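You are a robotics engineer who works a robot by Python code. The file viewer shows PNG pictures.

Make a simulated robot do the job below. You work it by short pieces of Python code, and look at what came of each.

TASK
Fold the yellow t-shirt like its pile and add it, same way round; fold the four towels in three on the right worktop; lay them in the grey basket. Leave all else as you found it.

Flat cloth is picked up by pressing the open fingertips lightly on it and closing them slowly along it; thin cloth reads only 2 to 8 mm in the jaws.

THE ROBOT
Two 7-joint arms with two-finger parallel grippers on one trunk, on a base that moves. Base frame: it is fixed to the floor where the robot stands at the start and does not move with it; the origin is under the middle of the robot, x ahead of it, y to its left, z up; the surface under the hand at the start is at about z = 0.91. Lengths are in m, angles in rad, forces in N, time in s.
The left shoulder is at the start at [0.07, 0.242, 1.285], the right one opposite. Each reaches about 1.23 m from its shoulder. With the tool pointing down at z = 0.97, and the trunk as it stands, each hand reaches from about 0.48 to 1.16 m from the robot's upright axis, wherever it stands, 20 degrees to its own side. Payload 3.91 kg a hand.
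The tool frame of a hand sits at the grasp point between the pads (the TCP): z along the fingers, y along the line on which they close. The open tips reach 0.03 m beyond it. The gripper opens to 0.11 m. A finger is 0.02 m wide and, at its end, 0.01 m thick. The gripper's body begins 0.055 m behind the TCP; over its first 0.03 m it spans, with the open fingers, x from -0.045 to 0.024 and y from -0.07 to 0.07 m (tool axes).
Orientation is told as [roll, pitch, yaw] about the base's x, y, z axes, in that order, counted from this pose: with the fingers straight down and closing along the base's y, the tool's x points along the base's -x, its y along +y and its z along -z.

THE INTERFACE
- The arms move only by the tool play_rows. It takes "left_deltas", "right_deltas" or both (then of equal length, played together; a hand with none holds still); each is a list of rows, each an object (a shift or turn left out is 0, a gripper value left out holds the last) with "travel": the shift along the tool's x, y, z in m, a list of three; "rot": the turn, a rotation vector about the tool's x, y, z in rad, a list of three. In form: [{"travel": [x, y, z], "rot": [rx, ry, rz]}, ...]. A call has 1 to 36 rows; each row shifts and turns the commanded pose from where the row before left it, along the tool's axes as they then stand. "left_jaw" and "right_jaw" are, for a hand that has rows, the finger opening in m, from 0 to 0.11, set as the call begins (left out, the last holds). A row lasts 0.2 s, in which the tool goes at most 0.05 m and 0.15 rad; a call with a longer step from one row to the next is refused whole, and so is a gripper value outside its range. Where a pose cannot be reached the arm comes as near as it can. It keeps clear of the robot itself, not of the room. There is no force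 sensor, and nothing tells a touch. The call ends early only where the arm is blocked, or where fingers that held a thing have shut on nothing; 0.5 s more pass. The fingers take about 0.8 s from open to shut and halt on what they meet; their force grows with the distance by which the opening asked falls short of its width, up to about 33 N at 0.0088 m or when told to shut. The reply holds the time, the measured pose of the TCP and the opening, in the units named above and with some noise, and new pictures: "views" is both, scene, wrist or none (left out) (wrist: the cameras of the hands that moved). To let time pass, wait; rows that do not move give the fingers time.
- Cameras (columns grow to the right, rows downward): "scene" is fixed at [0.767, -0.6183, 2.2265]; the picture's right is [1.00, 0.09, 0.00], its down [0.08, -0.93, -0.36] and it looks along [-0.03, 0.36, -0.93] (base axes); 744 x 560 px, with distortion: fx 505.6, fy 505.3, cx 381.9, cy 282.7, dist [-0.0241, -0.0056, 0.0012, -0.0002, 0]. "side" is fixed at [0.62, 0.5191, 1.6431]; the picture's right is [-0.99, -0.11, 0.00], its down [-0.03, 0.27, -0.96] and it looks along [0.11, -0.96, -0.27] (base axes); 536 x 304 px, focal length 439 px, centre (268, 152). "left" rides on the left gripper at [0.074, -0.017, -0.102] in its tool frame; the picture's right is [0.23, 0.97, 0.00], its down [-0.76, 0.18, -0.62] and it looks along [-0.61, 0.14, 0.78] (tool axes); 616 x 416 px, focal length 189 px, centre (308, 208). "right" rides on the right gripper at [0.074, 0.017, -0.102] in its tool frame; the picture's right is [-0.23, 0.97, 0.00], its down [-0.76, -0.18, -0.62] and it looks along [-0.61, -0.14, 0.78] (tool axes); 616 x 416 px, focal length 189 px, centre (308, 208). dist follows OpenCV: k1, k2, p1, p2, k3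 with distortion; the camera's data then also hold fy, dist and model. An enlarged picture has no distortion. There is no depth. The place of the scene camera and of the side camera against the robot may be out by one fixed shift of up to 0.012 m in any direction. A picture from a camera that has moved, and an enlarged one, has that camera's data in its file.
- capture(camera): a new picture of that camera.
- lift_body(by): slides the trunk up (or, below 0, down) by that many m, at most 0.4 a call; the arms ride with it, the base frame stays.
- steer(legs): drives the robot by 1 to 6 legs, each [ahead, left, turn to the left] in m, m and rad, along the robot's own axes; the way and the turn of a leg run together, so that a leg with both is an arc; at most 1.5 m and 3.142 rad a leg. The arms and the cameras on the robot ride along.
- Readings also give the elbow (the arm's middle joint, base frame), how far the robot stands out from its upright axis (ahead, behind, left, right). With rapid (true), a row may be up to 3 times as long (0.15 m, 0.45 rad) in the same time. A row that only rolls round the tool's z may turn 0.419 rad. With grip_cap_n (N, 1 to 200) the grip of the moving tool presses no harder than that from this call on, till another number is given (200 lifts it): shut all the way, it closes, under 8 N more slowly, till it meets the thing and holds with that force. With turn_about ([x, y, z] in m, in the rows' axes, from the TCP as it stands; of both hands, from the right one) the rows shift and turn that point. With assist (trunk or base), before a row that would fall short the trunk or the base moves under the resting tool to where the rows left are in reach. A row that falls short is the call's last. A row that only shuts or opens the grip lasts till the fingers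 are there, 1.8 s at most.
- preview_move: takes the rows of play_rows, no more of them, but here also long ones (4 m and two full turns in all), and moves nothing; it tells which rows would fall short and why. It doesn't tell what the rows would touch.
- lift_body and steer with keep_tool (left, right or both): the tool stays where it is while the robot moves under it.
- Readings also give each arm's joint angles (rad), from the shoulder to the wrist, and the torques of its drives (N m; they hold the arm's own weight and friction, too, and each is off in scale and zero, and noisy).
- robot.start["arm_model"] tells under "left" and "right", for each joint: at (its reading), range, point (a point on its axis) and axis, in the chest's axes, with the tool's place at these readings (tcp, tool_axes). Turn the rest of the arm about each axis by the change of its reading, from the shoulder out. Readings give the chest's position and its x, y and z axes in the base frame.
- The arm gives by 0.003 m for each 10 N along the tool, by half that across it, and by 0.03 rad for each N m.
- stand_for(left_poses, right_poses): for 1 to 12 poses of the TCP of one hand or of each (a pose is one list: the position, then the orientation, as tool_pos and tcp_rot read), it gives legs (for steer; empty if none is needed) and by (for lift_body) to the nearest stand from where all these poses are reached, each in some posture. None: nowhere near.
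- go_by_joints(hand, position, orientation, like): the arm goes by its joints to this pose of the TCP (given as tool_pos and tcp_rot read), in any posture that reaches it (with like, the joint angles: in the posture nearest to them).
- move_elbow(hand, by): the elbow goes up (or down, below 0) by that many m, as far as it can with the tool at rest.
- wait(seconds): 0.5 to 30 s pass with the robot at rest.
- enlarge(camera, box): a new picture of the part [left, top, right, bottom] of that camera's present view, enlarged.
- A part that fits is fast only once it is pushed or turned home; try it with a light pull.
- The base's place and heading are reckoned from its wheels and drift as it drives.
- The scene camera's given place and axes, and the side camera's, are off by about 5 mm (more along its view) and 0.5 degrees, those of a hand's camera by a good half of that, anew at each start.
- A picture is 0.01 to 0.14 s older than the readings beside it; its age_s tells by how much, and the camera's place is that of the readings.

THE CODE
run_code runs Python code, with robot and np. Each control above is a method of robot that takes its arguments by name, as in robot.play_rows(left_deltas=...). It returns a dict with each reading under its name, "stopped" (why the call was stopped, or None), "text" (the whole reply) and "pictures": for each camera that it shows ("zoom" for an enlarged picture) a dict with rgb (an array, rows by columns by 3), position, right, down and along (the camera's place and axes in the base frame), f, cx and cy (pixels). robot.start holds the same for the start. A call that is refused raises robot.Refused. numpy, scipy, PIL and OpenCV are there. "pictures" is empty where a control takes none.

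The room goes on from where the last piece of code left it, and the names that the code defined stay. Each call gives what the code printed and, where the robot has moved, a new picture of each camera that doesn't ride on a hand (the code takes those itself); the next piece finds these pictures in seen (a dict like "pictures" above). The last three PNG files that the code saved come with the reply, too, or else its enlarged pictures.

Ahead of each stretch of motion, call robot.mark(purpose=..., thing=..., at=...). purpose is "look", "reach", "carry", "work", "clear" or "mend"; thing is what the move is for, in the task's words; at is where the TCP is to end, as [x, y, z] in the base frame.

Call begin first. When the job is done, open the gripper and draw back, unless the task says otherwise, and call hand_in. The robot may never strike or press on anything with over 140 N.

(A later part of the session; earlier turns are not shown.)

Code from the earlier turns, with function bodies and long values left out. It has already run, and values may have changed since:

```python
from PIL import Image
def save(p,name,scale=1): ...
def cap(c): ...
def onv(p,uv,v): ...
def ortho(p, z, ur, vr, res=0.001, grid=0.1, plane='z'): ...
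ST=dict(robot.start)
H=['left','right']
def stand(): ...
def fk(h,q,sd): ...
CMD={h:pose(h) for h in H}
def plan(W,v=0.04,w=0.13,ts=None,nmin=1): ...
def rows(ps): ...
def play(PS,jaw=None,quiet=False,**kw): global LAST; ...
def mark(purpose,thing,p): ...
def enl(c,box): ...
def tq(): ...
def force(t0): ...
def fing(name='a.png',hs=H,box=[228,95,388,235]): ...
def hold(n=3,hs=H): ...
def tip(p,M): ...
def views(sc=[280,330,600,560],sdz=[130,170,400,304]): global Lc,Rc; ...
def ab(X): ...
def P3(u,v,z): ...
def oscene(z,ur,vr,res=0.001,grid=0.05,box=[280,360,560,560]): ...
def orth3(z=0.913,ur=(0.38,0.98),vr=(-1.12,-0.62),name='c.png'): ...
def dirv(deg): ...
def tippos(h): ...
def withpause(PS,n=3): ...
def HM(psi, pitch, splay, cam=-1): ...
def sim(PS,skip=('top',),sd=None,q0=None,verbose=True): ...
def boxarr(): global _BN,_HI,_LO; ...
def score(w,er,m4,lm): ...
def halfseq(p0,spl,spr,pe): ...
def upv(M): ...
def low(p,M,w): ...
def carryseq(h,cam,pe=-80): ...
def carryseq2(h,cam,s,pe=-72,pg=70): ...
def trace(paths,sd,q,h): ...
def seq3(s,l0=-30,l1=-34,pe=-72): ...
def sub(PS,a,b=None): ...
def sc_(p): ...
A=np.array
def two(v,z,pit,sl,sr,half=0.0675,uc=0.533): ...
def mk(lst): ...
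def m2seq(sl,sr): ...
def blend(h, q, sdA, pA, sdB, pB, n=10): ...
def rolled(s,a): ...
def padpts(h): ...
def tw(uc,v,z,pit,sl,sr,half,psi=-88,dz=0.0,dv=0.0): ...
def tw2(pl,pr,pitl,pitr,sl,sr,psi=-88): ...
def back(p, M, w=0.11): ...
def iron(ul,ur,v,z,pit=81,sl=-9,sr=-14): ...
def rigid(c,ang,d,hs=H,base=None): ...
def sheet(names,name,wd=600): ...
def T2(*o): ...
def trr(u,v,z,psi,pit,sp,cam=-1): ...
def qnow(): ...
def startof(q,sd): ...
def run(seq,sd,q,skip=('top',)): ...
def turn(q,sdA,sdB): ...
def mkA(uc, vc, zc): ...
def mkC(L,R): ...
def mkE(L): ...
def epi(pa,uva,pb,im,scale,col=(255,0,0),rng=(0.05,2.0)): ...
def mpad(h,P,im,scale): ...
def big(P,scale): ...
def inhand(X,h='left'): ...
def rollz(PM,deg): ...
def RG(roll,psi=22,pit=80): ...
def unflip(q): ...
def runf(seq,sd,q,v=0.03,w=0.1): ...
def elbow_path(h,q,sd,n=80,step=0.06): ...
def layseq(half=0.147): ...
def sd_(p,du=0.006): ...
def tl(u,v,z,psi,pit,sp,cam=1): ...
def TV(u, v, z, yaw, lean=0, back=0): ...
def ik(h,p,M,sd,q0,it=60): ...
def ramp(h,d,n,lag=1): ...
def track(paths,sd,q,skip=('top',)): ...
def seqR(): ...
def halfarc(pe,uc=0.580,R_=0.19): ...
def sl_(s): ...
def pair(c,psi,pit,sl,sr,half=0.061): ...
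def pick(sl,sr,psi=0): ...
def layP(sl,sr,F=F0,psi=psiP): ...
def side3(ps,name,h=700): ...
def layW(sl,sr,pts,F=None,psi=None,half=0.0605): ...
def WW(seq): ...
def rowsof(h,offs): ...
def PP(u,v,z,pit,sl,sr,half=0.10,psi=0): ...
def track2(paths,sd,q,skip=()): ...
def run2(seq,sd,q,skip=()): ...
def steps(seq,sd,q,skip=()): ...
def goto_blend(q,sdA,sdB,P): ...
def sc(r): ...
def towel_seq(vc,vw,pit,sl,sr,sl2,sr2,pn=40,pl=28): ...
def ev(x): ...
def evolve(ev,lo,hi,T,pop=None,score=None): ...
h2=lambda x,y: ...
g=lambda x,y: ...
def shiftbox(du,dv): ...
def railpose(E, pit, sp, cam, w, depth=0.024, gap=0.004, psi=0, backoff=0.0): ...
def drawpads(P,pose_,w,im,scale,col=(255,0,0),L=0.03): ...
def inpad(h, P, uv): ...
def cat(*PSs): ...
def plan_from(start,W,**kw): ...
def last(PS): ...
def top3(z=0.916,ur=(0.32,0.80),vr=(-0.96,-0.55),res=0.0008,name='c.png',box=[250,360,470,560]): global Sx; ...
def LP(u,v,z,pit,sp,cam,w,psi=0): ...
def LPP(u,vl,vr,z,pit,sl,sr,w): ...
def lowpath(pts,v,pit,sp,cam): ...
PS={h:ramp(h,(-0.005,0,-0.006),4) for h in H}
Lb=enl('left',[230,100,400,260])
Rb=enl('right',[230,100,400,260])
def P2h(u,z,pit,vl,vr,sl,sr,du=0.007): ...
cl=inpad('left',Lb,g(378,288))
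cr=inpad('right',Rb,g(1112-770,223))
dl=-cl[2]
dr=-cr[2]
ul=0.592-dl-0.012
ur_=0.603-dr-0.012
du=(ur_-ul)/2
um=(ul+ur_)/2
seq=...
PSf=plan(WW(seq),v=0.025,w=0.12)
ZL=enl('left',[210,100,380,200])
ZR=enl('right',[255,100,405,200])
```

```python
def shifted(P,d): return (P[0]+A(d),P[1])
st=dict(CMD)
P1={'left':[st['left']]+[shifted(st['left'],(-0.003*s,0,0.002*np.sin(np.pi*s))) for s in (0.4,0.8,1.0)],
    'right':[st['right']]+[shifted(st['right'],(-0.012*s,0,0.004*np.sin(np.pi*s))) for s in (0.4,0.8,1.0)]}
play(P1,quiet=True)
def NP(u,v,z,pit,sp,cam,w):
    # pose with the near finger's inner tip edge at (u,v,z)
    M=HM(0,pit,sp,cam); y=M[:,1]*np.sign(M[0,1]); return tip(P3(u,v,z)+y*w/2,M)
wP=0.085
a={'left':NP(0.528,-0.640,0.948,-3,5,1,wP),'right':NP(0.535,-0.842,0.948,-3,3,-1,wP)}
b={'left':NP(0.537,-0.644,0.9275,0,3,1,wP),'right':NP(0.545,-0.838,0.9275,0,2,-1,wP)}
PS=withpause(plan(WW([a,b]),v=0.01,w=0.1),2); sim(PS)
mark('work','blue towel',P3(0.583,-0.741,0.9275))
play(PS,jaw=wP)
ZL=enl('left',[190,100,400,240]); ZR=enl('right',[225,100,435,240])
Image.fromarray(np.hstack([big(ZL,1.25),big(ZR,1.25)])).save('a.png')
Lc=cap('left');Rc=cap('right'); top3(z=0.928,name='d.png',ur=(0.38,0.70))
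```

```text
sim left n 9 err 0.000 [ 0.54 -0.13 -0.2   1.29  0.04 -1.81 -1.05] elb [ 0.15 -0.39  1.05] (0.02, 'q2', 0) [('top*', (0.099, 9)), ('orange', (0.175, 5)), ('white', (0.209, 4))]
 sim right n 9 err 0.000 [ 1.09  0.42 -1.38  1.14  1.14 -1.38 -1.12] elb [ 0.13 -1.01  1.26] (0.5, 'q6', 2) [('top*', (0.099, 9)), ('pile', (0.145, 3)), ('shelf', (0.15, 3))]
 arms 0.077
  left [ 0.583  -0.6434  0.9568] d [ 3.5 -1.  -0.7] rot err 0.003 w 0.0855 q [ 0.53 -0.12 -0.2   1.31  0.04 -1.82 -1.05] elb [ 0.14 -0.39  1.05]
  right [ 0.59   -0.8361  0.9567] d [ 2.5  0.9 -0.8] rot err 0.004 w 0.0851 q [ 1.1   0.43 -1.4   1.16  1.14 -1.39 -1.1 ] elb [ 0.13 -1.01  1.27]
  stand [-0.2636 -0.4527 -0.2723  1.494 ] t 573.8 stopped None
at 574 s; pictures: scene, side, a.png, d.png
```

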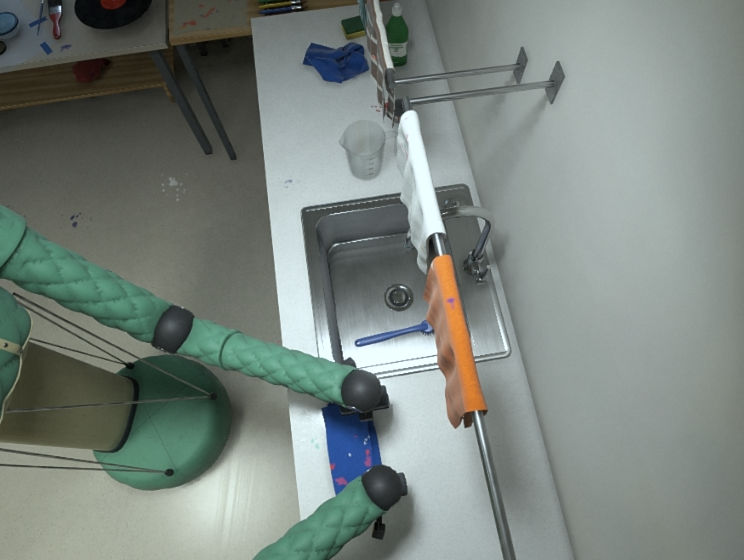

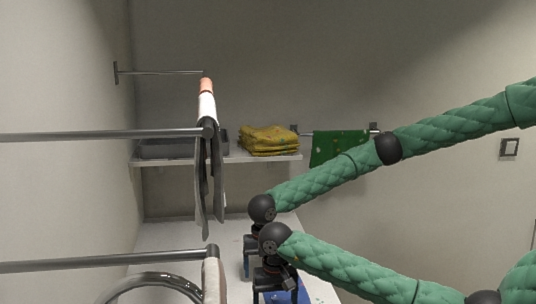

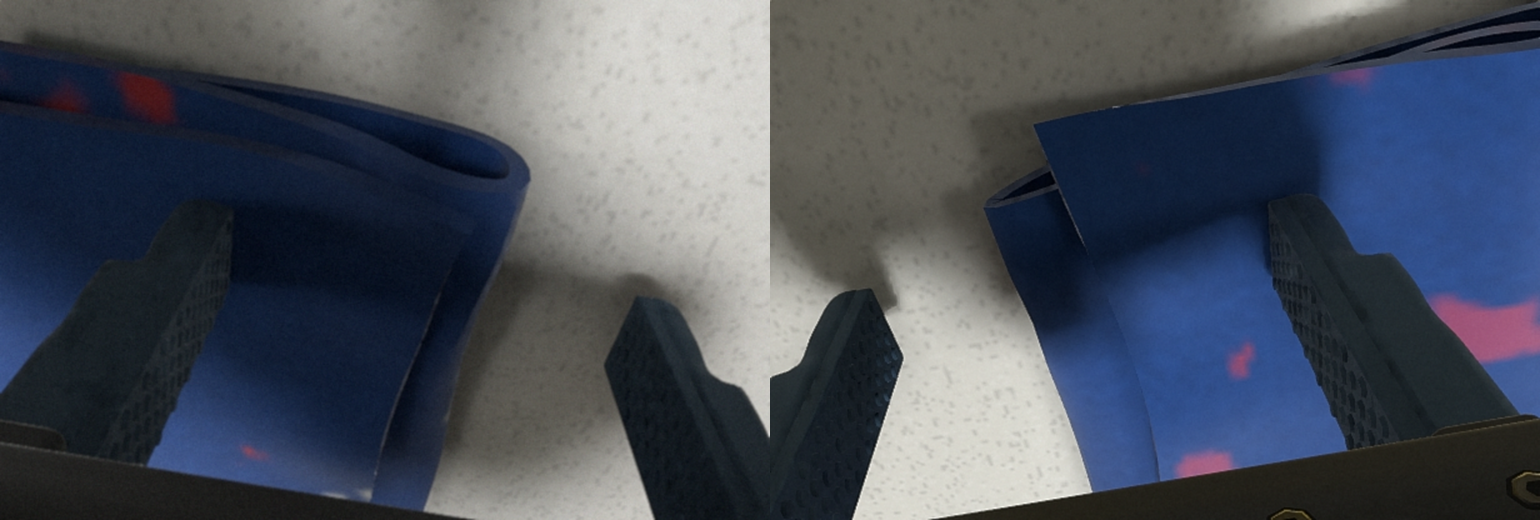

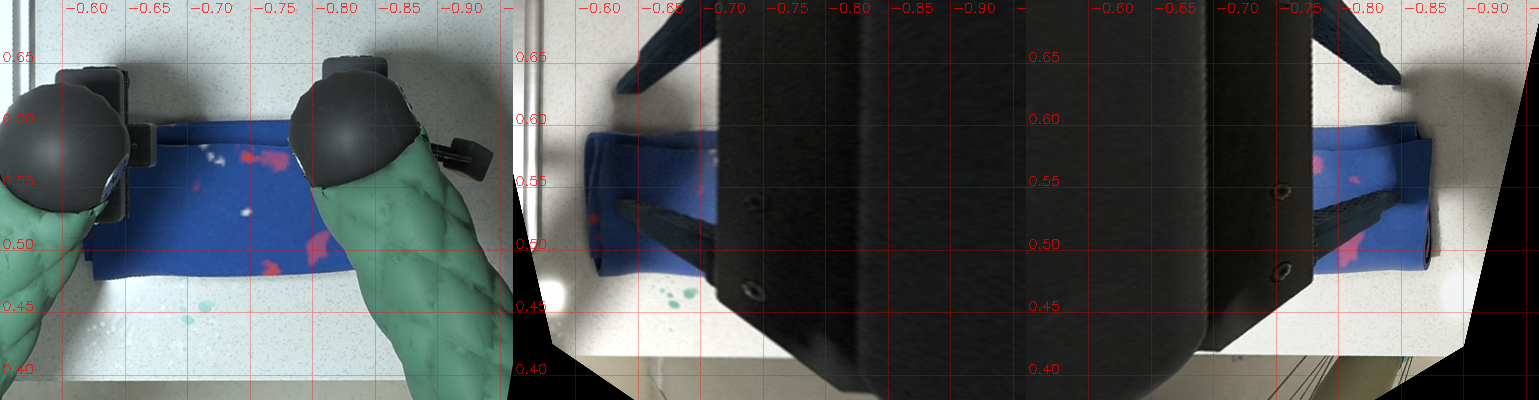

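```python
PS={h:ramp(h,(0,0,-0.0045),2,0) for h in H}
play(PS)
ZL=enl('left',[130,100,400,260]); ZR=enl('right',[225,100,495,260])
Image.fromarray(np.hstack([big(ZL,1.25),big(ZR,1.25)])).save('a.png')
```

```text
left [ 0.5827 -0.6436  0.9527] d [ 3.2 -1.2 -0.3] rot err 0.002 w 0.0855 q [ 0.53 -0.12 -0.2   1.3   0.04 -1.81 -1.05] elb [ 0.14 -0.39  1.05]
  right [ 0.5897 -0.8359  0.9526] d [ 2.2  1.  -0.4] rot err 0.005 w 0.0851 q [ 1.09  0.42 -1.4   1.15  1.14 -1.38 -1.11] elb [ 0.13 -1.01  1.27]
  stand [-0.2636 -0.4527 -0.2723  1.4941] t 574.7 stopped None
at 575 s; pictures: scene, side, a.png
```

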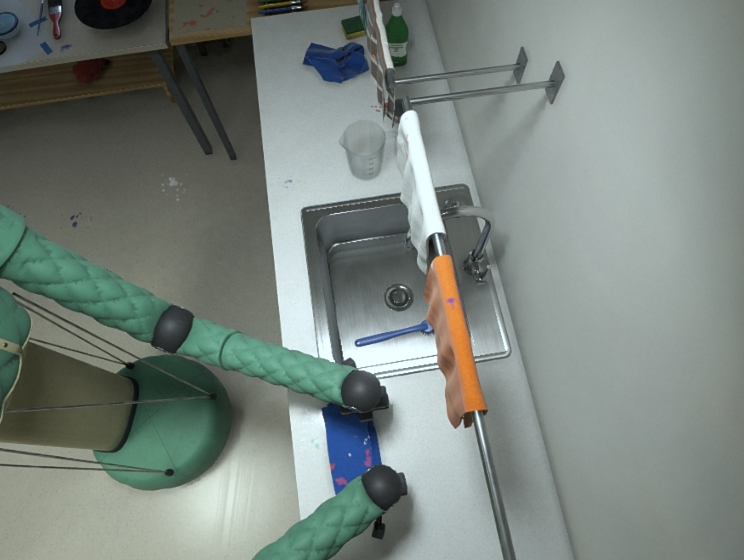

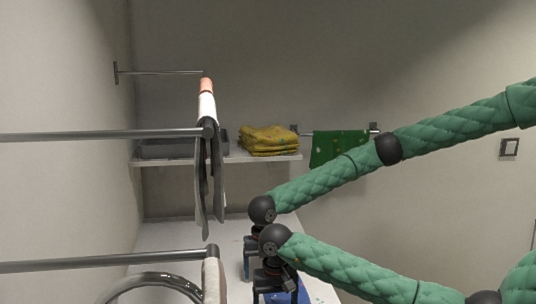

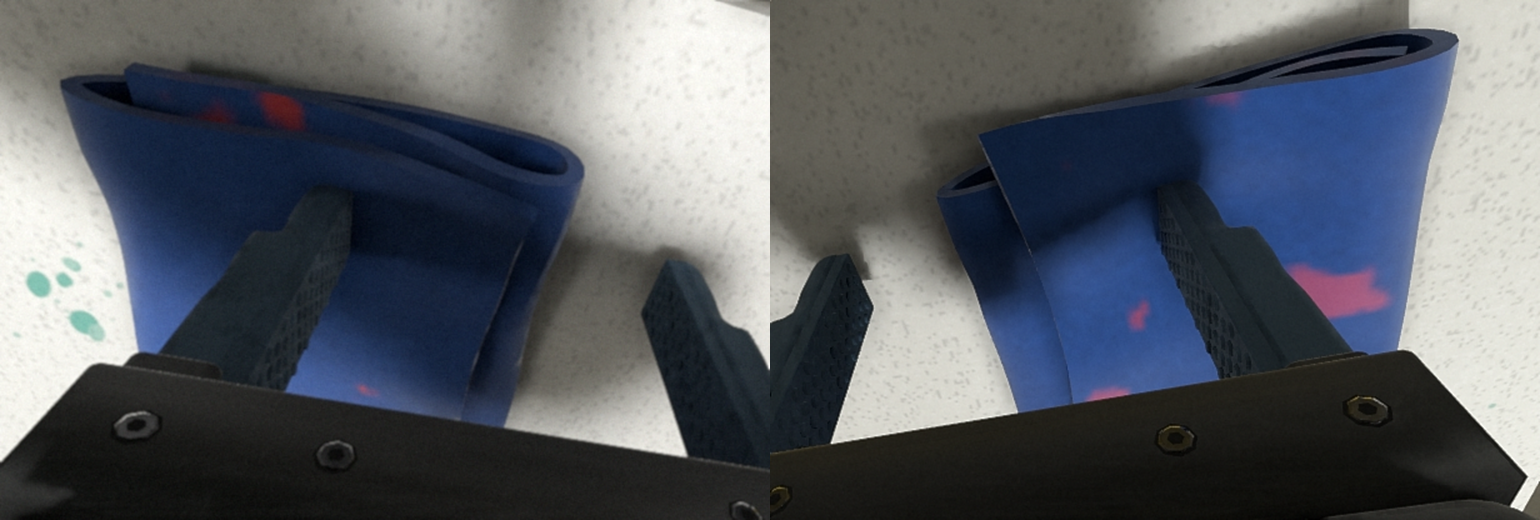

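```python
offs=[A(o) for o in ((0,0,-0.002),(-0.006,0,-0.002),(-0.018,0,-0.002),(-0.03,0,-0.002))]
play({h:rowsof(h,offs) for h in H})
ZL=enl('left',[130,100,400,260]); ZR=enl('right',[225,100,495,260])
Image.fromarray(np.hstack([big(ZL,1.25),big(ZR,1.25)])).save('a.png')
```

```text
left [ 0.5527 -0.6439  0.9514] d [ 3.2 -1.5  0.4] rot err 0.002 w 0.0853 q [ 0.48 -0.13 -0.22  1.38  0.04 -1.83 -1.04] elb [ 0.12 -0.39  1.04]
  right [ 0.5591 -0.8362  0.9518] d [1.6 0.7 0.8] rot err 0.003 w 0.0849 q [ 1.07  0.48 -1.4   1.25  1.13 -1.39 -1.06] elb [ 0.11 -1.03  1.26]
  stand [-0.2636 -0.4527 -0.2723  1.4941] t 576.0 stopped None
at 576 s; pictures: scene, side, a.png
```

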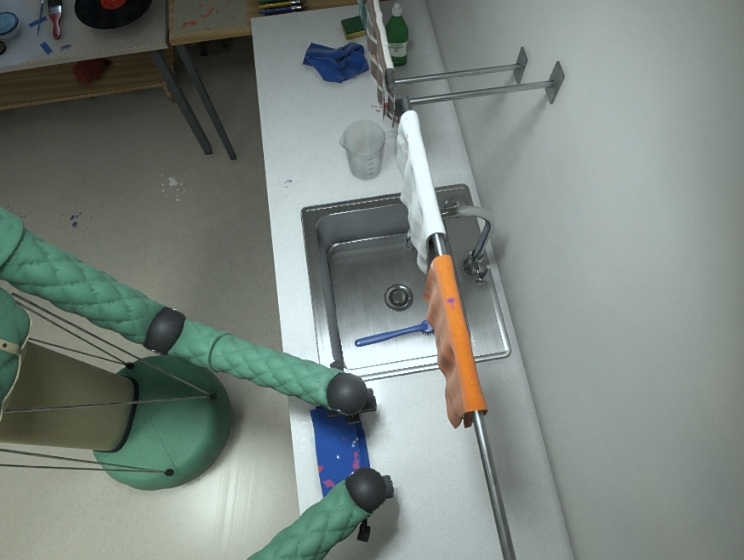

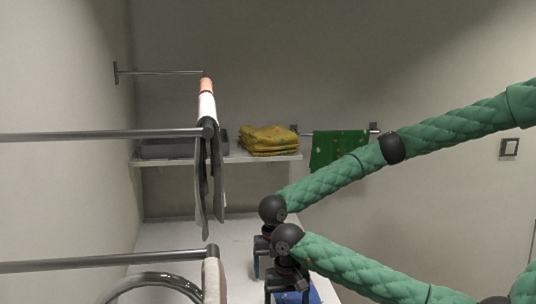

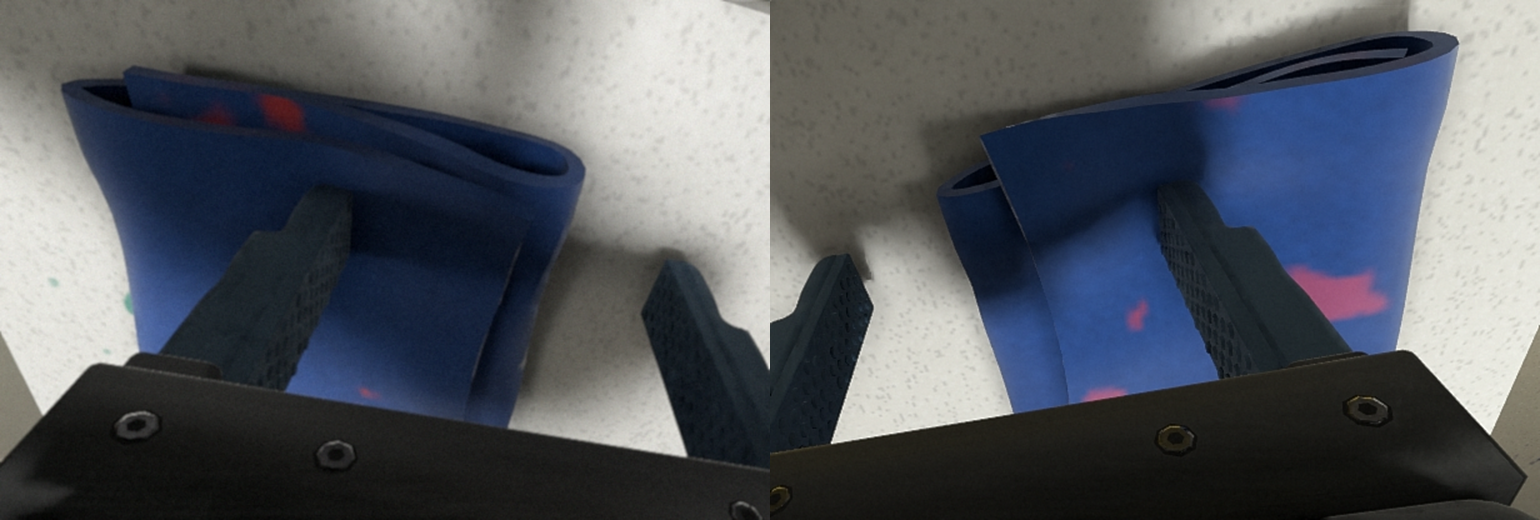

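```python
BC=A([0.828,-1.252])
def basket_seq(kind,sp,zf=1.26,psi=-90,c=BC):
    f=dirv(psi); B=lambda s,z,pit,ps=psi: trr(c[0]+s*f[0],c[1]+s*f[1],z,ps,pit,sp)
    if kind=='over':
        return [trr(0.62,-1.08,1.43,-50,40,sp),trr(0.73,-1.25,1.42,-72,25,sp),B(0.04,1.40,18),B(0.04,zf+0.055,18),B(-0.025,zf,22)]
    return [trr(0.62,-0.95,1.38,-45,80,sp),trr(0.78,-1.12,1.38,-72,85,sp),B(0.0,1.37,75),B(0.02,zf+0.06,55),B(0,zf+0.02,40),B(-0.025,zf,30)]
qn=qnow(); sd1=stand()
def toclamp(sp):
    return [('toclamp',{'left':[tl(0.46,-0.64,0.96,0,3,3),tl(0.42,-0.56,1.05,0,45,0),tl(0.40,-0.48,1.15,0,75,0)],'right':[trr(0.46,-0.83,0.97,0,3,2),trr(0.38,-0.78,0.98,0,45,sp/2),trr(0.385,-0.742,0.92,0,68,sp)]}),
            ('lift',{'right':[trr(0.42,-0.75,1.02,-5,55,sp),trr(0.43,-0.82,1.2,-22,55,sp),trr(0.42,-0.9,1.38,-40,60,sp)]})]
for kind in ('over','under'):
    def ev(x):
        sd=x[:4]; sp=x[4]
        q=run2(toclamp(sp),sd1,qn)[-1]
        return run2([('b',{'right':basket_seq(kind,sp,psi=x[5])})],sd,q)[:-1]
    pop=evolve(ev,A([-0.15,-0.75,-0.7,1.40,-25,-90]),A([0.08,-0.42,0.0,1.494,10,-82]),25)
    print(kind,len(pop))
    for s,x,r in pop[:6]: print(round(s,4),x.round(2),r)
```

```text
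over 323
-0.0685 [  0.03  -0.42  -0.7    1.45 -10.34 -86.34] ((0.031, 'r basket s5 10'), 0.0, (0.29, 'r q6 3'), (0.43, 'r q4 6'))
-0.0675 [  0.01  -0.44  -0.7    1.46 -12.25 -86.24] ((0.03, 'r basket s5 10'), 0.0, (0.28, 'r q4 7'), (0.5, 'r q4 7'))
-0.0675 [  0.02  -0.42  -0.68   1.46 -12.19 -88.58] ((0.03, 'r rail s28 10'), 0.0, (0.32, 'r q4 0'), (0.43, 'r q4 6'))
-0.0675 [ -0.02  -0.44  -0.6    1.45 -11.7  -86.23] ((0.03, 'r basket s5 10'), 0.0, (0.32, 'r q6 3'), (0.45, 'r q4 6'))
-0.0675 [  0.01  -0.46  -0.7    1.45 -10.   -85.48] ((0.03, 'r pile s21 10'), 0.0, (0.25, 'r q6 3'), (0.48, 'r q4 7'))
-0.0675 [ -0.05  -0.42  -0.37   1.46 -12.55 -88.96] ((0.03, 'r basket s5 9'), 0.0, (0.3, 'r q4 0'), (0.48, 'r q4 6'))
under 389
-0.0575 [ -0.15  -0.49  -0.2    1.47  -4.59 -82.  ] ((0.02, 'r basket s5 10'), 0.0, (0.25, 'r q6 0'), (0.25, 'r q4 4'))
-0.0575 [ -0.15  -0.42  -0.12   1.4   -4.46 -83.73] ((0.02, 'r basket s5 11'), 0.0, (0.26, 'r q6 0'), (0.29, 'r q4 7'))
-0.0575 [ -0.06  -0.42  -0.37   1.49  -4.82 -85.15] ((0.02, 'r basket s5 10'), 0.0, (0.28, 'r q4 0'), (0.25, 'r q4 5'))
-0.0575 [ -0.12  -0.42  -0.13   1.42  -4.02 -84.26] ((0.02, 'r basket s5 11'), 0.0, (0.25, 'r q6 0'), (0.27, 'r q4 5'))
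-0.0565 [ -0.04  -0.42  -0.49   1.49  -8.09 -88.49] ((0.019, 'r basket s5 10'), 0.0, (0.28, 'r q4 0'), (0.29, 'r q4 6'))
-0.0565 [ -0.09  -0.45  -0.41   1.49  -7.3  -89.2 ] ((0.019, 'r rail s28 8'), 0.0, (0.3, 'r q4 0'), (0.31, 'r q4 6'))
at 576 s; pictures: none, as the robot has not moved
```

```python
spC=-10
q=steps(toclamp(spC),sd1,qn)
for sdB in (A([-0.05,-0.44,-0.33,1.494]),A([-0.08,-0.47,-0.27,1.494]),A([-0.03,-0.45,-0.5,1.494])):
    print(sdB,{h:(fk(h,q[h],sdB)[0]).round(2) for h in H})
    bs=basket_seq('over',spC,psi=-88)
    steps([('s%d'%i,{'right':[b]}) for i,b in enumerate(bs)],sdB,q)
```

```text
toclamp ((0.098, 'arms 1'), 0.0, (0.04, 'l q2 0'), (0.41, 'r q5 5')) (array([-0.  ,  0.29, -0.55,  2.32, -0.74, -1.27, -0.73]), array([-0.06, -0.11,  0.97])) (array([ 0.42,  0.79, -1.17,  1.91, -0.5 , -0.59, -0.13]), array([-0.18, -1.1 ,  1.13]))
lift   ((0.107, 'r grail s19 6'), 0.0, (0.25, 'r q4 6'), (0.35, 'r q5 1')) (array([ 1.08,  0.9 , -1.  ,  2.26,  0.38, -1.64, -0.22]), array([-0.05, -1.18,  1.34]))
[-0.05  -0.44  -0.33   1.494] {'left': array([ 0.58, -0.5 ,  1.16]), 'right': array([ 0.58, -0.91,  1.39])}
s0     ((0.073, 'r green s19 0'), 0.0, (0.36, 'r q6 1'), (0.26, 'r q5 0')) (array([ 1.17,  0.99, -0.84,  1.97,  0.86, -1.64, -0.38]), array([ 0.09, -1.2 ,  1.39]))
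s1     ((0.055, 'r rail s11 1'), 0.0, (0.3, 'r q6 2'), (0.26, 'r q4 2')) (array([ 1.32,  0.78, -0.86,  1.3 ,  0.86, -1.7 , -0.41]), array([ 0.21, -1.16,  1.41]))
s2     ((0.041, 'r wallR s3 1'), 0.0, (0.32, 'r q6 0'), (0.35, 'r q4 1')) (array([ 1.48,  0.51, -0.89,  0.7 ,  0.77, -1.62, -0.36]), array([ 0.33, -1.07,  1.47]))
s3     ((0.041, 'r wallR s3 0'), 0.0, (0.46, 'r q6 0'), (0.1, 'r q1 0')) (array([ 1.38,  0.52, -0.89,  0.74,  0.77, -1.55, -0.33]), array([ 0.32, -1.08,  1.42]))
s4     ((0.031, 'r basket s5 0'), 0.0, (0.44, 'r q6 0'), (0.23, 'r q4 0')) (array([ 1.26,  0.56, -0.92,  0.97,  0.71, -1.57, -0.16]), array([ 0.3 , -1.09,  1.37]))
[-0.08  -0.47  -0.27   1.494] {'left': array([ 0.55, -0.5 ,  1.16]), 'right': array([ 0.58, -0.9 ,  1.39])}
s0     ((0.059, 'r green s19 0'), 0.0, (0.33, 'r q6 1'), (0.25, 'r q5 0')) (array([ 1.16,  1.  , -0.84,  1.97,  0.84, -1.67, -0.34]), array([ 0.11, -1.23,  1.39]))
s1     ((0.055, 'r rail s11 1'), 0.0, (0.29, 'r q6 2'), (0.25, 'r q4 2')) (array([ 1.31,  0.8 , -0.84,  1.31,  0.84, -1.72, -0.37]), array([ 0.21, -1.18,  1.41]))
s2     ((0.041, 'r wallR s3 1'), 0.0, (0.3, 'r q6 0'), (0.34, 'r q4 1')) (array([ 1.47,  0.54, -0.88,  0.72,  0.75, -1.64, -0.33]), array([ 0.33, -1.09,  1.47]))
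s3     ((0.041, 'r wallR s3 0'), 0.0, (0.44, 'r q6 0'), (0.1, 'r q1 0')) (array([ 1.37,  0.56, -0.87,  0.76,  0.75, -1.57, -0.29]), array([ 0.32, -1.1 ,  1.42]))
s4     ((0.031, 'r basket s5 0'), 0.0, (0.42, 'r q6 0'), (0.22, 'r q4 0')) (array([ 1.25,  0.58, -0.91,  0.98,  0.7 , -1.58, -0.13]), array([ 0.3 , -1.1 ,  1.37]))
[-0.03  -0.45  -0.5    1.494] {'left': array([ 0.58, -0.62,  1.16]), 'right': array([ 0.52, -1.02,  1.39])}
s0     ((0.066, 'r grail s19 0'), 0.0, (0.34, 'r q6 1'), (0.24, 'r q5 0')) (array([ 1.23,  0.77, -0.91,  1.92,  0.81, -1.67, -0.41]), array([ 0.1 , -1.2 ,  1.38]))
s1     ((0.055, 'r rail s11 1'), 0.0, (0.31, 'r q6 1'), (0.26, 'r q4 2')) (array([ 1.36,  0.57, -0.91,  1.25,  0.83, -1.7 , -0.42]), array([ 0.21, -1.16,  1.42]))
s2     ((0.041, 'r wallR s3 1'), 0.0, (0.34, 'r q6 0'), (0.4, 'r q4 1')) (array([ 1.52,  0.27, -0.93,  0.58,  0.77, -1.58, -0.39]), array([ 0.33, -1.06,  1.49]))
s3     ((0.041, 'r wallR s3 0'), 0.0, (0.49, 'r q6 0'), (0.1, 'r q1 0')) (array([ 1.43,  0.29, -0.93,  0.63,  0.76, -1.51, -0.36]), array([ 0.32, -1.06,  1.44]))
s4     ((0.031, 'r rail s28 0'), 0.0, (0.46, 'r q6 0'), (0.26, 'r q4 0')) (array([ 1.31,  0.34, -0.98,  0.89,  0.7 , -1.55, -0.18]), array([ 0.3 , -1.07,  1.38]))
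at 576 s; pictures: none, as the robot has not moved
```

```python
PS=plan({h:[shifted(CMD[h],(-0.092,0,0))] for h in H},v=0.02)
play(PS,quiet=True)
W={'left':[shifted(CMD['left'],(0,0,0.03)),tl(0.44,-0.60,1.0,0,20,2),tl(0.42,-0.55,1.07,0,45,0),tl(0.41,-0.50,1.13,0,65,0),tl(0.41,-0.48,1.15,0,75,0)],
   'right':[shifted(CMD['right'],(0,0,0.03)),trr(0.42,-0.80,0.985,0,25,-2),trr(0.355,-0.765,0.975,0,52,-7),LP(0.335,-0.745,0.91,66,spC,-1,0.06),LP(0.345,-0.742,0.882,68,spC,-1,0.06)]}
PS=plan(W,v=0.03,w=0.12); sim(PS)
mark('reach','blue towel',P3(0.39,-0.742,0.92))
play(PS,jaw={'right':0.06,'left':None})
views([250,380,420,560],[260,220,420,304])
```

```text
sim left n 15 err 0.000 [ 0.04  0.33 -0.58  2.3  -0.72 -1.3  -0.69] elb [-0.03 -0.1   0.98] (0.06, 'q2', 1) [('top*', (0.093, 0)), ('orange', (0.264, 2)), ('white', (0.295, 2))]
 sim right n 15 err 0.000 [ 0.38  0.82 -1.17  1.94 -0.57 -0.59 -0.09] elb [-0.2  -1.1   1.13] (0.42, 'q4', 9) [('top*', (0.092, 0)), ('grail', (0.116, 5)), ('green', (0.134, 4))]
 arms 0.077
  left [ 0.3841 -0.48    1.1563] d [ 3.1 -0.  -1.5] rot err 0.007 w 0.0855 q [ 0.03  0.33 -0.56  2.3  -0.7  -1.28 -0.7 ] elb [-0.04 -0.1   0.98]
  right [ 0.33   -0.746   0.9208] d [ 1.2  1.2 -0.1] rot err 0.005 w 0.06 q [ 0.37  0.81 -1.16  1.94 -0.56 -0.59 -0.1 ] elb [-0.21 -1.1   1.13]
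  stand [-0.2637 -0.4527 -0.2723  1.4939] t 581.7 stopped None
at 582 s; pictures: scene, side, a.png, b.png
```

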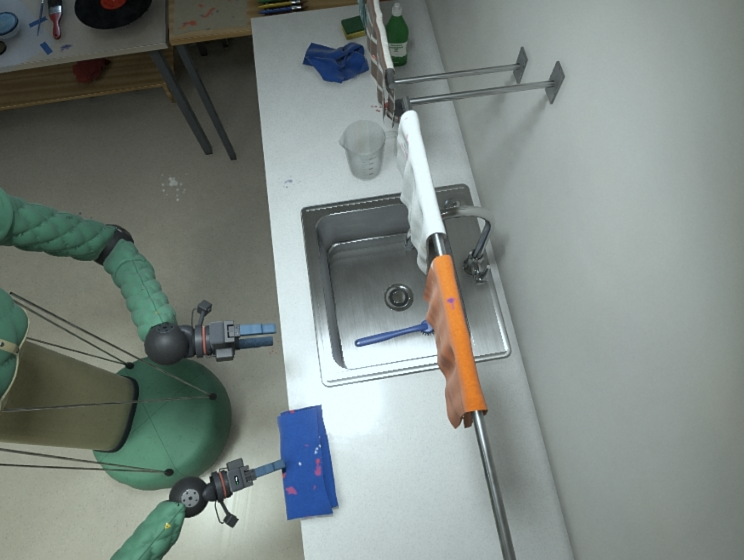

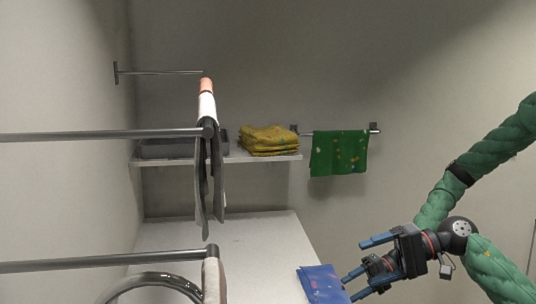

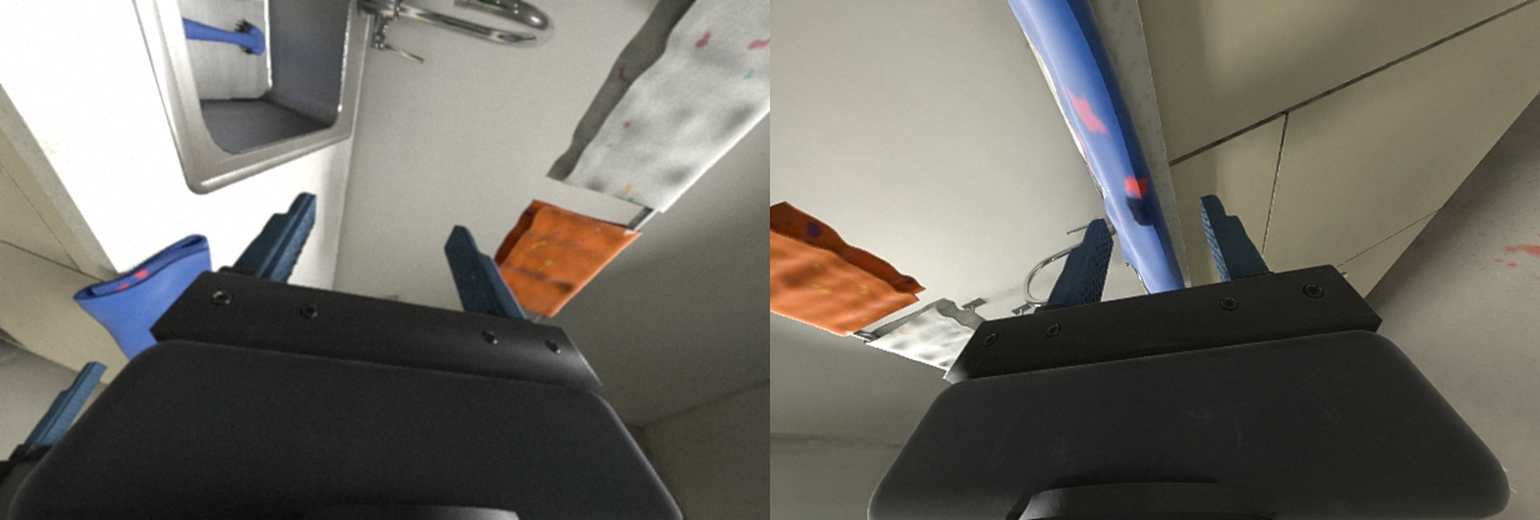

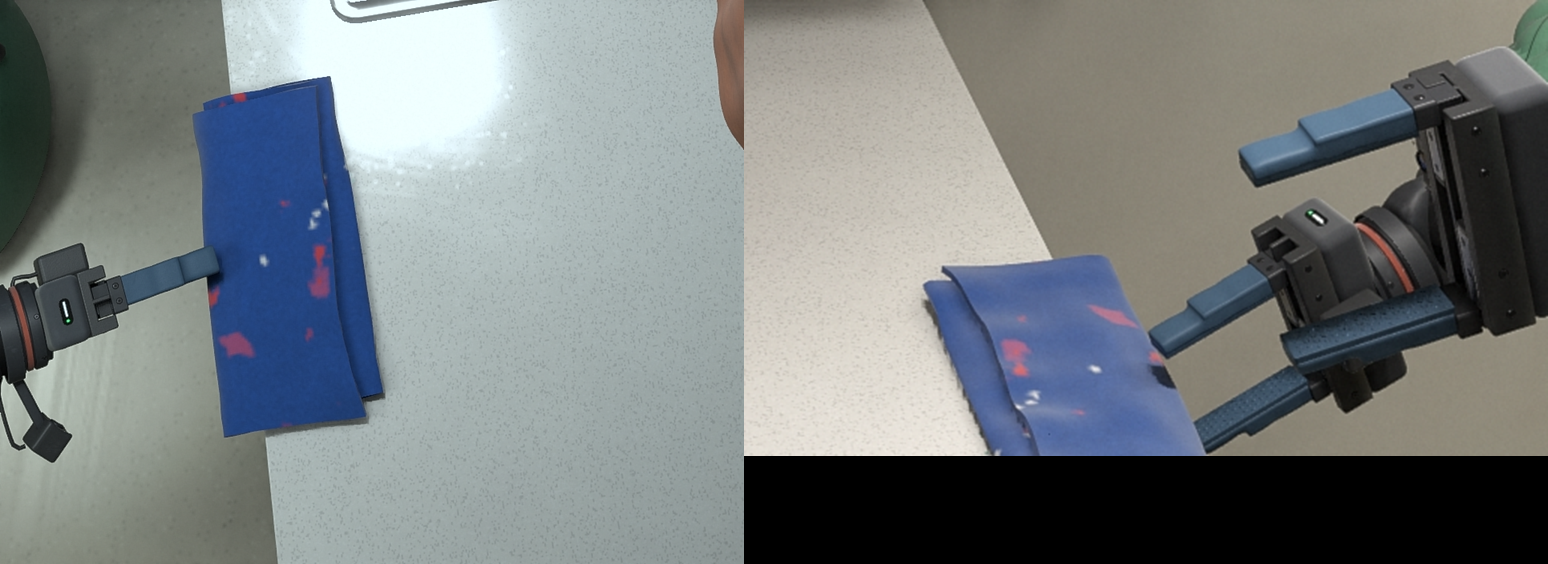

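```python
Sx=sc_(enl('scene',[250,380,420,560]))
Image.fromarray(ortho(Sx,0.922,(0.32,0.52),(-0.91,-0.57),0.0004,0.05)).save('b.png')
ZL=enl('left',[40,170,190,290]); ZR=enl('right',[220,90,420,250])
Image.fromarray(np.hstack([big(ZL,1.25),big(ZR,1.25)])).save('a.png')
```

```text
at 582 s; pictures: b.png, a.png
```

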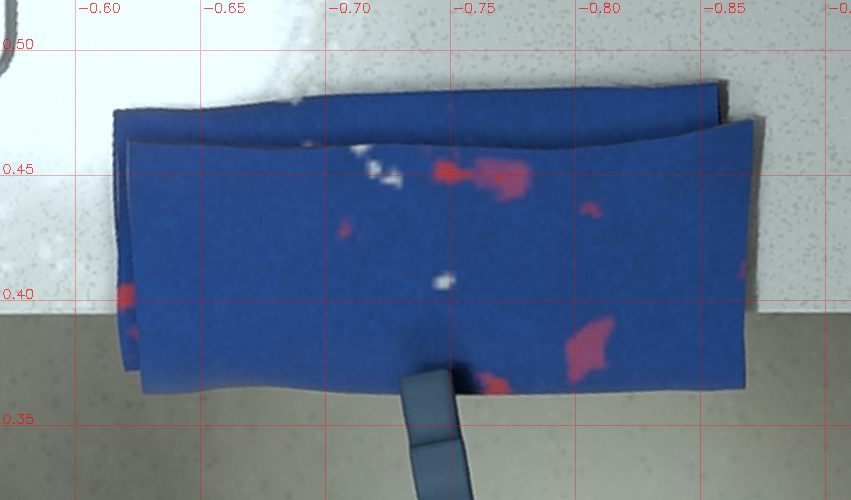

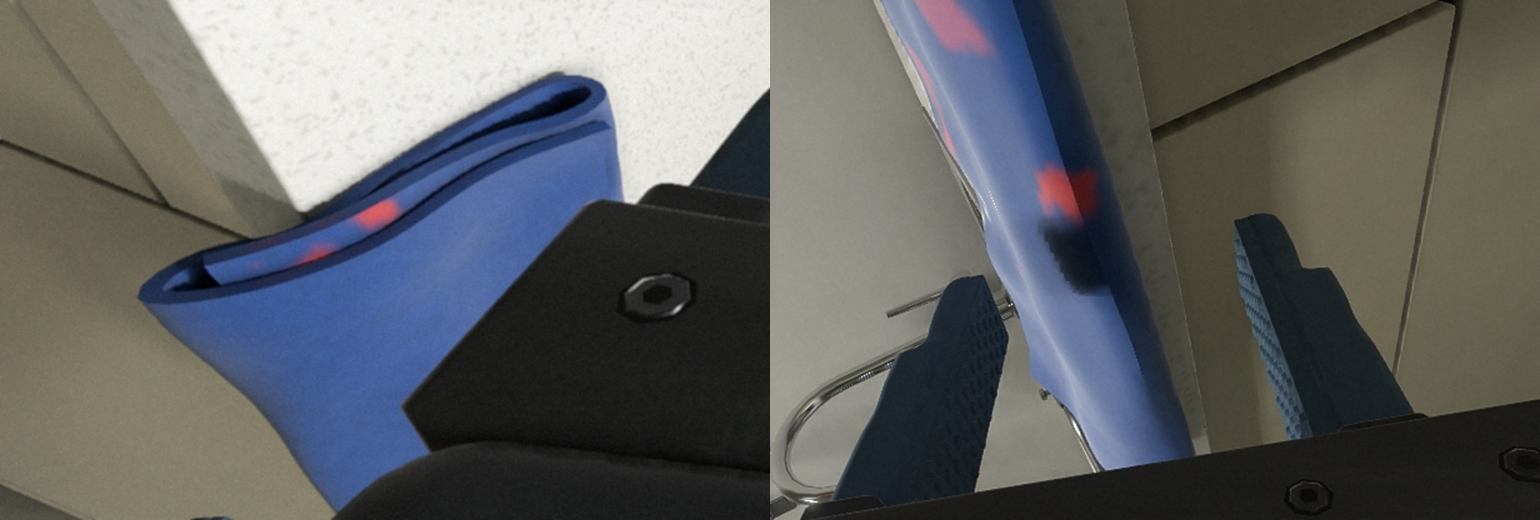

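```python
PS=plan({'right':[LP(0.372,-0.743,0.886,68,spC,-1,0.06),LP(0.385,-0.742,0.892,68,spC,-1,0.06)]},v=0.015)
play(PS,quiet=True)
play({'right':ramp('right',(-0.0085,0,-0.004),3,0)+[]},jaw=0.0,grip_cap_n=25,quiet=True)
play(hold(2,['right']))
print(tippos('right'))
Ra=enl('right',[220,90,420,250])
mark('carry','blue towel',P3(0.828,-1.229,1.26))
PS=plan({'right':[trr(0.402,-0.742,0.96,0,62,spC),trr(0.43,-0.745,1.02,-2,54,spC),trr(0.44,-0.76,1.10,-8,50,spC)]},v=0.025,w=0.1)
if ST['right_grip_width']>0.006: play(PS)
views([250,380,420,560],[250,170,420,304])
```

```text
left [ 0.3839 -0.4801  1.1564] d [ 2.8 -0.1 -1.4] rot err 0.007 w 0.0855 q [ 0.03  0.33 -0.56  2.3  -0.7  -1.28 -0.7 ] elb [-0.04 -0.1   0.98]
  right [ 0.3617 -0.7466  0.9277] d [1.3 0.6 0.8] rot err 0.004 w 0.0085 q [ 0.42  0.78 -1.17  1.9  -0.5  -0.58 -0.14] elb [-0.18 -1.1   1.13]
  stand [-0.2636 -0.4527 -0.2723  1.494 ] t 584.5 stopped None
[ 0.3877 -0.742   0.9158]
  left [ 0.3841 -0.4801  1.1563] d [ 3.  -0.1 -1.5] rot err 0.007 w 0.0855 q [ 0.03  0.33 -0.56  2.3  -0.7  -1.28 -0.7 ] elb [-0.04 -0.1   0.98]
  right [ 0.4179 -0.7617  1.119 ] d [1.  0.3 0. ] rot err 0.008 w 0.0076 q [ 0.89  0.84 -1.3   2.1   0.32 -1.02 -0.37] elb [-0.06 -1.15  1.26]
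  stand [-0.2636 -0.4527 -0.2723  1.4939] t 587.0 stopped None
at 588 s; pictures: scene, side, a.png, b.png
```

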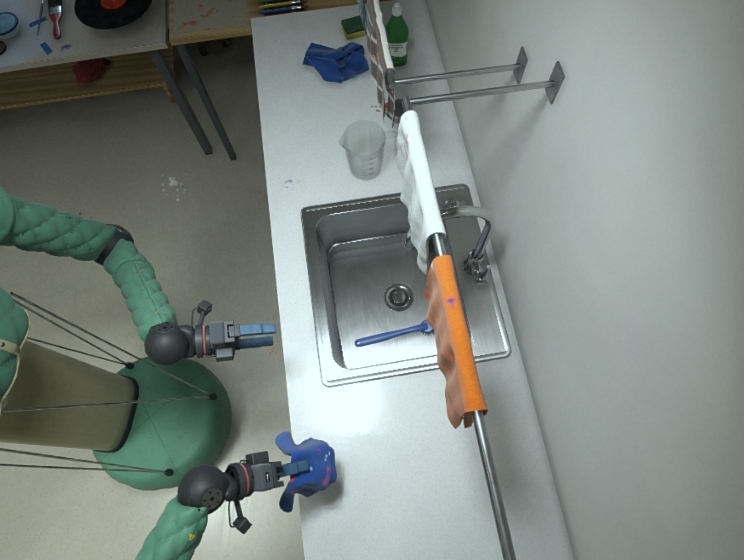

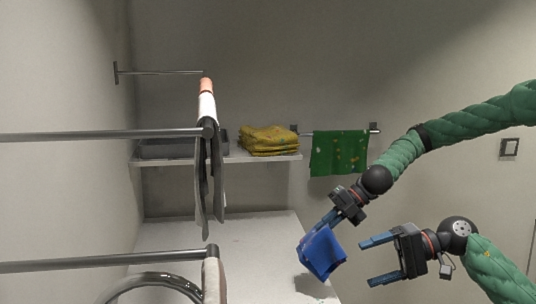

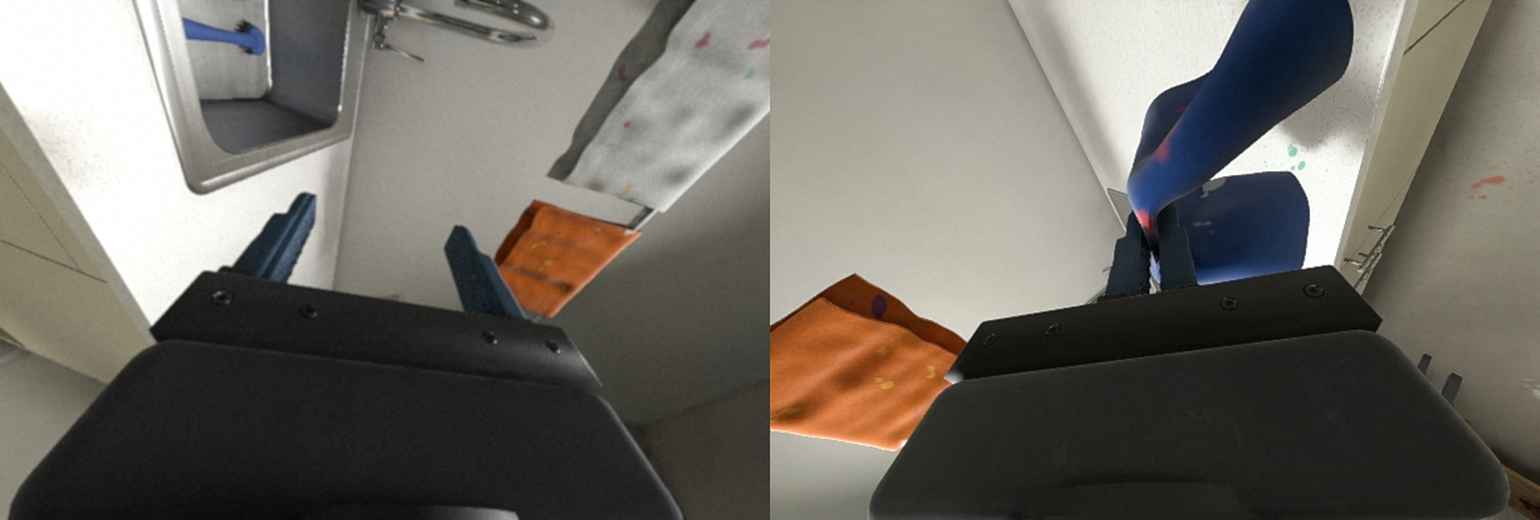

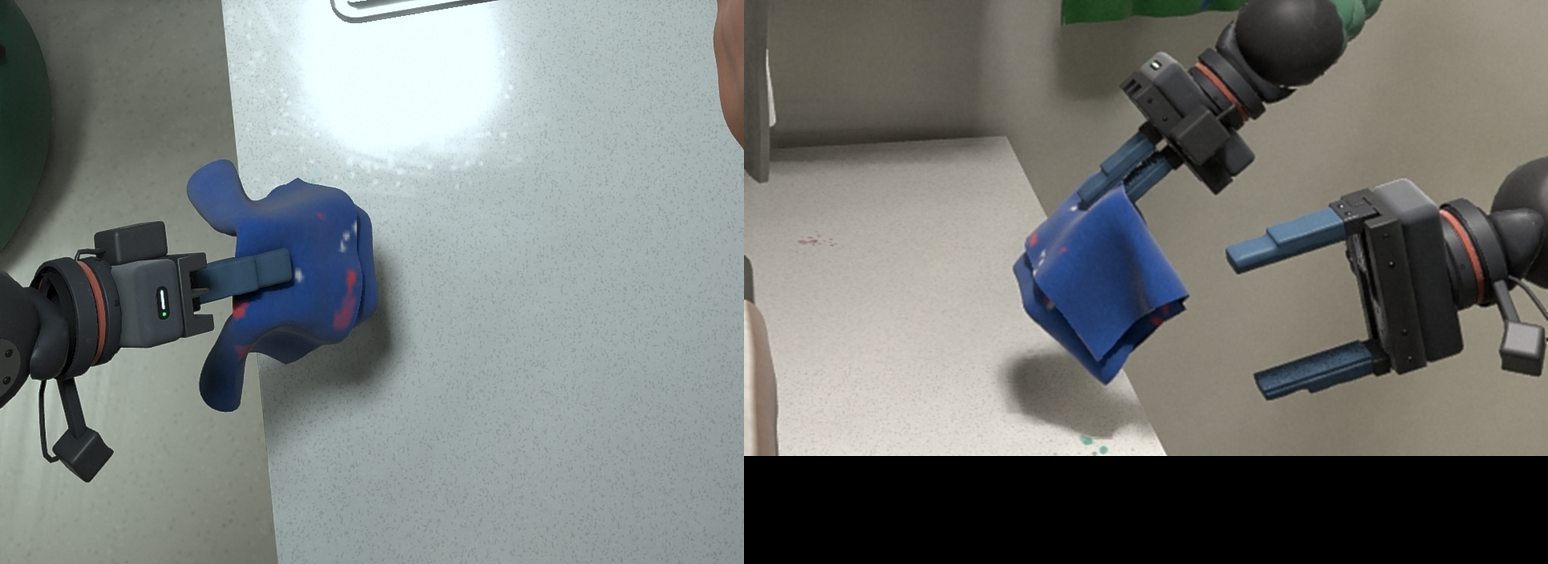

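```python
Sx=sc_(enl('scene',[250,380,420,560])); Sd=sd_(enl('side',[250,170,420,304]))
for v in (-0.69,-0.70): print(v,onv(Sd,A([1188-744,297])/1.5,v),onv(Sd,A([1110-744,383])/1.5,v))
print('ridge end',onv(Sd,A([1015-744,265])/1.5,-0.77), tippos('right'))
vt=-0.80
seqA=[trr(0.445,-0.775,1.09,25,56,spC),trr(0.435,-0.79,1.07,60,66,spC),trr(0.425,vt,1.045,90,75,spC)]
seqB=[trr(0.42,vt,1.01,90,75,spC),trr(0.395,vt,0.98,90,71,spC),trr(0.37,vt,0.955,90,63,spC),trr(0.355,vt,0.943,90,56,spC)]
seqC=[trr(0.488,vt,0.94,90,52,spC)]
seqD=[trr(0.488,vt,0.94,90,22,spC)]
seqE=[trr(0.47,vt-0.01,0.99,80,22,spC),trr(0.38,vt+0.03,0.99,35,50,0),trr(0.35,vt+0.035,0.92,0,66,5)]
q=steps([(n,{'right':s}) for n,s in zip('ABCDE',(seqA,seqB,seqC,seqD,seqE))],stand(),qnow())
```

```text
-0.69 [ 0.3734 -0.69    1.0438] [ 0.4352 -0.69    0.9709]
-0.7 [ 0.3699 -0.7     1.0381] [ 0.4323 -0.7     0.9644]
ridge end [ 0.4987 -0.77    1.0394] [ 0.44 -0.76  1.1 ]
A      ((0.05, 'r shelf s27 6'), 0.0, (0.1, 'r q3 3'), (0.73, 'r q3 2')) (array([ 1.57,  0.57, -2.42,  1.31,  0.22,  1.27, -0.75]), array([ 0.13, -1.09,  1.46]))
B      ((0.069, 'r top s5 1'), 0.0, (0.08, 'r q3 1'), (0.26, 'r q6 1')) (array([ 1.56,  0.61, -2.48,  1.47, -0.04,  0.92, -0.65]), array([ 0.11, -1.11,  1.46]))
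C      ((0.069, 'r top s5 0'), 0.0, (0.1, 'r q3 0'), (0.19, 'r q4 1')) (array([ 1.51,  0.41, -2.45,  1.11, -0.01,  1.08, -0.56]), array([ 0.18, -1.03,  1.43]))
D      ((0.097, 'r pile s25 0'), 0.0, (0.06, 'r q3 1'), (0.32, 'r q7 1')) (array([ 1.65,  0.36, -2.5 ,  1.31, -0.57,  0.82, -0.  ]), array([ 0.2, -1. ,  1.5]))
E      ((0.123, 'r pile s25 0'), 0.0, (0.02, 'r q3 1'), (0.39, 'r q6 5')) (array([ 1.3 ,  0.64, -2.35,  1.99, -0.43, -1.29,  0.6 ]), array([ 0.08, -1.11,  1.34]))
at 588 s; pictures: 1030_zoom.png, 1031_zoom.png
```

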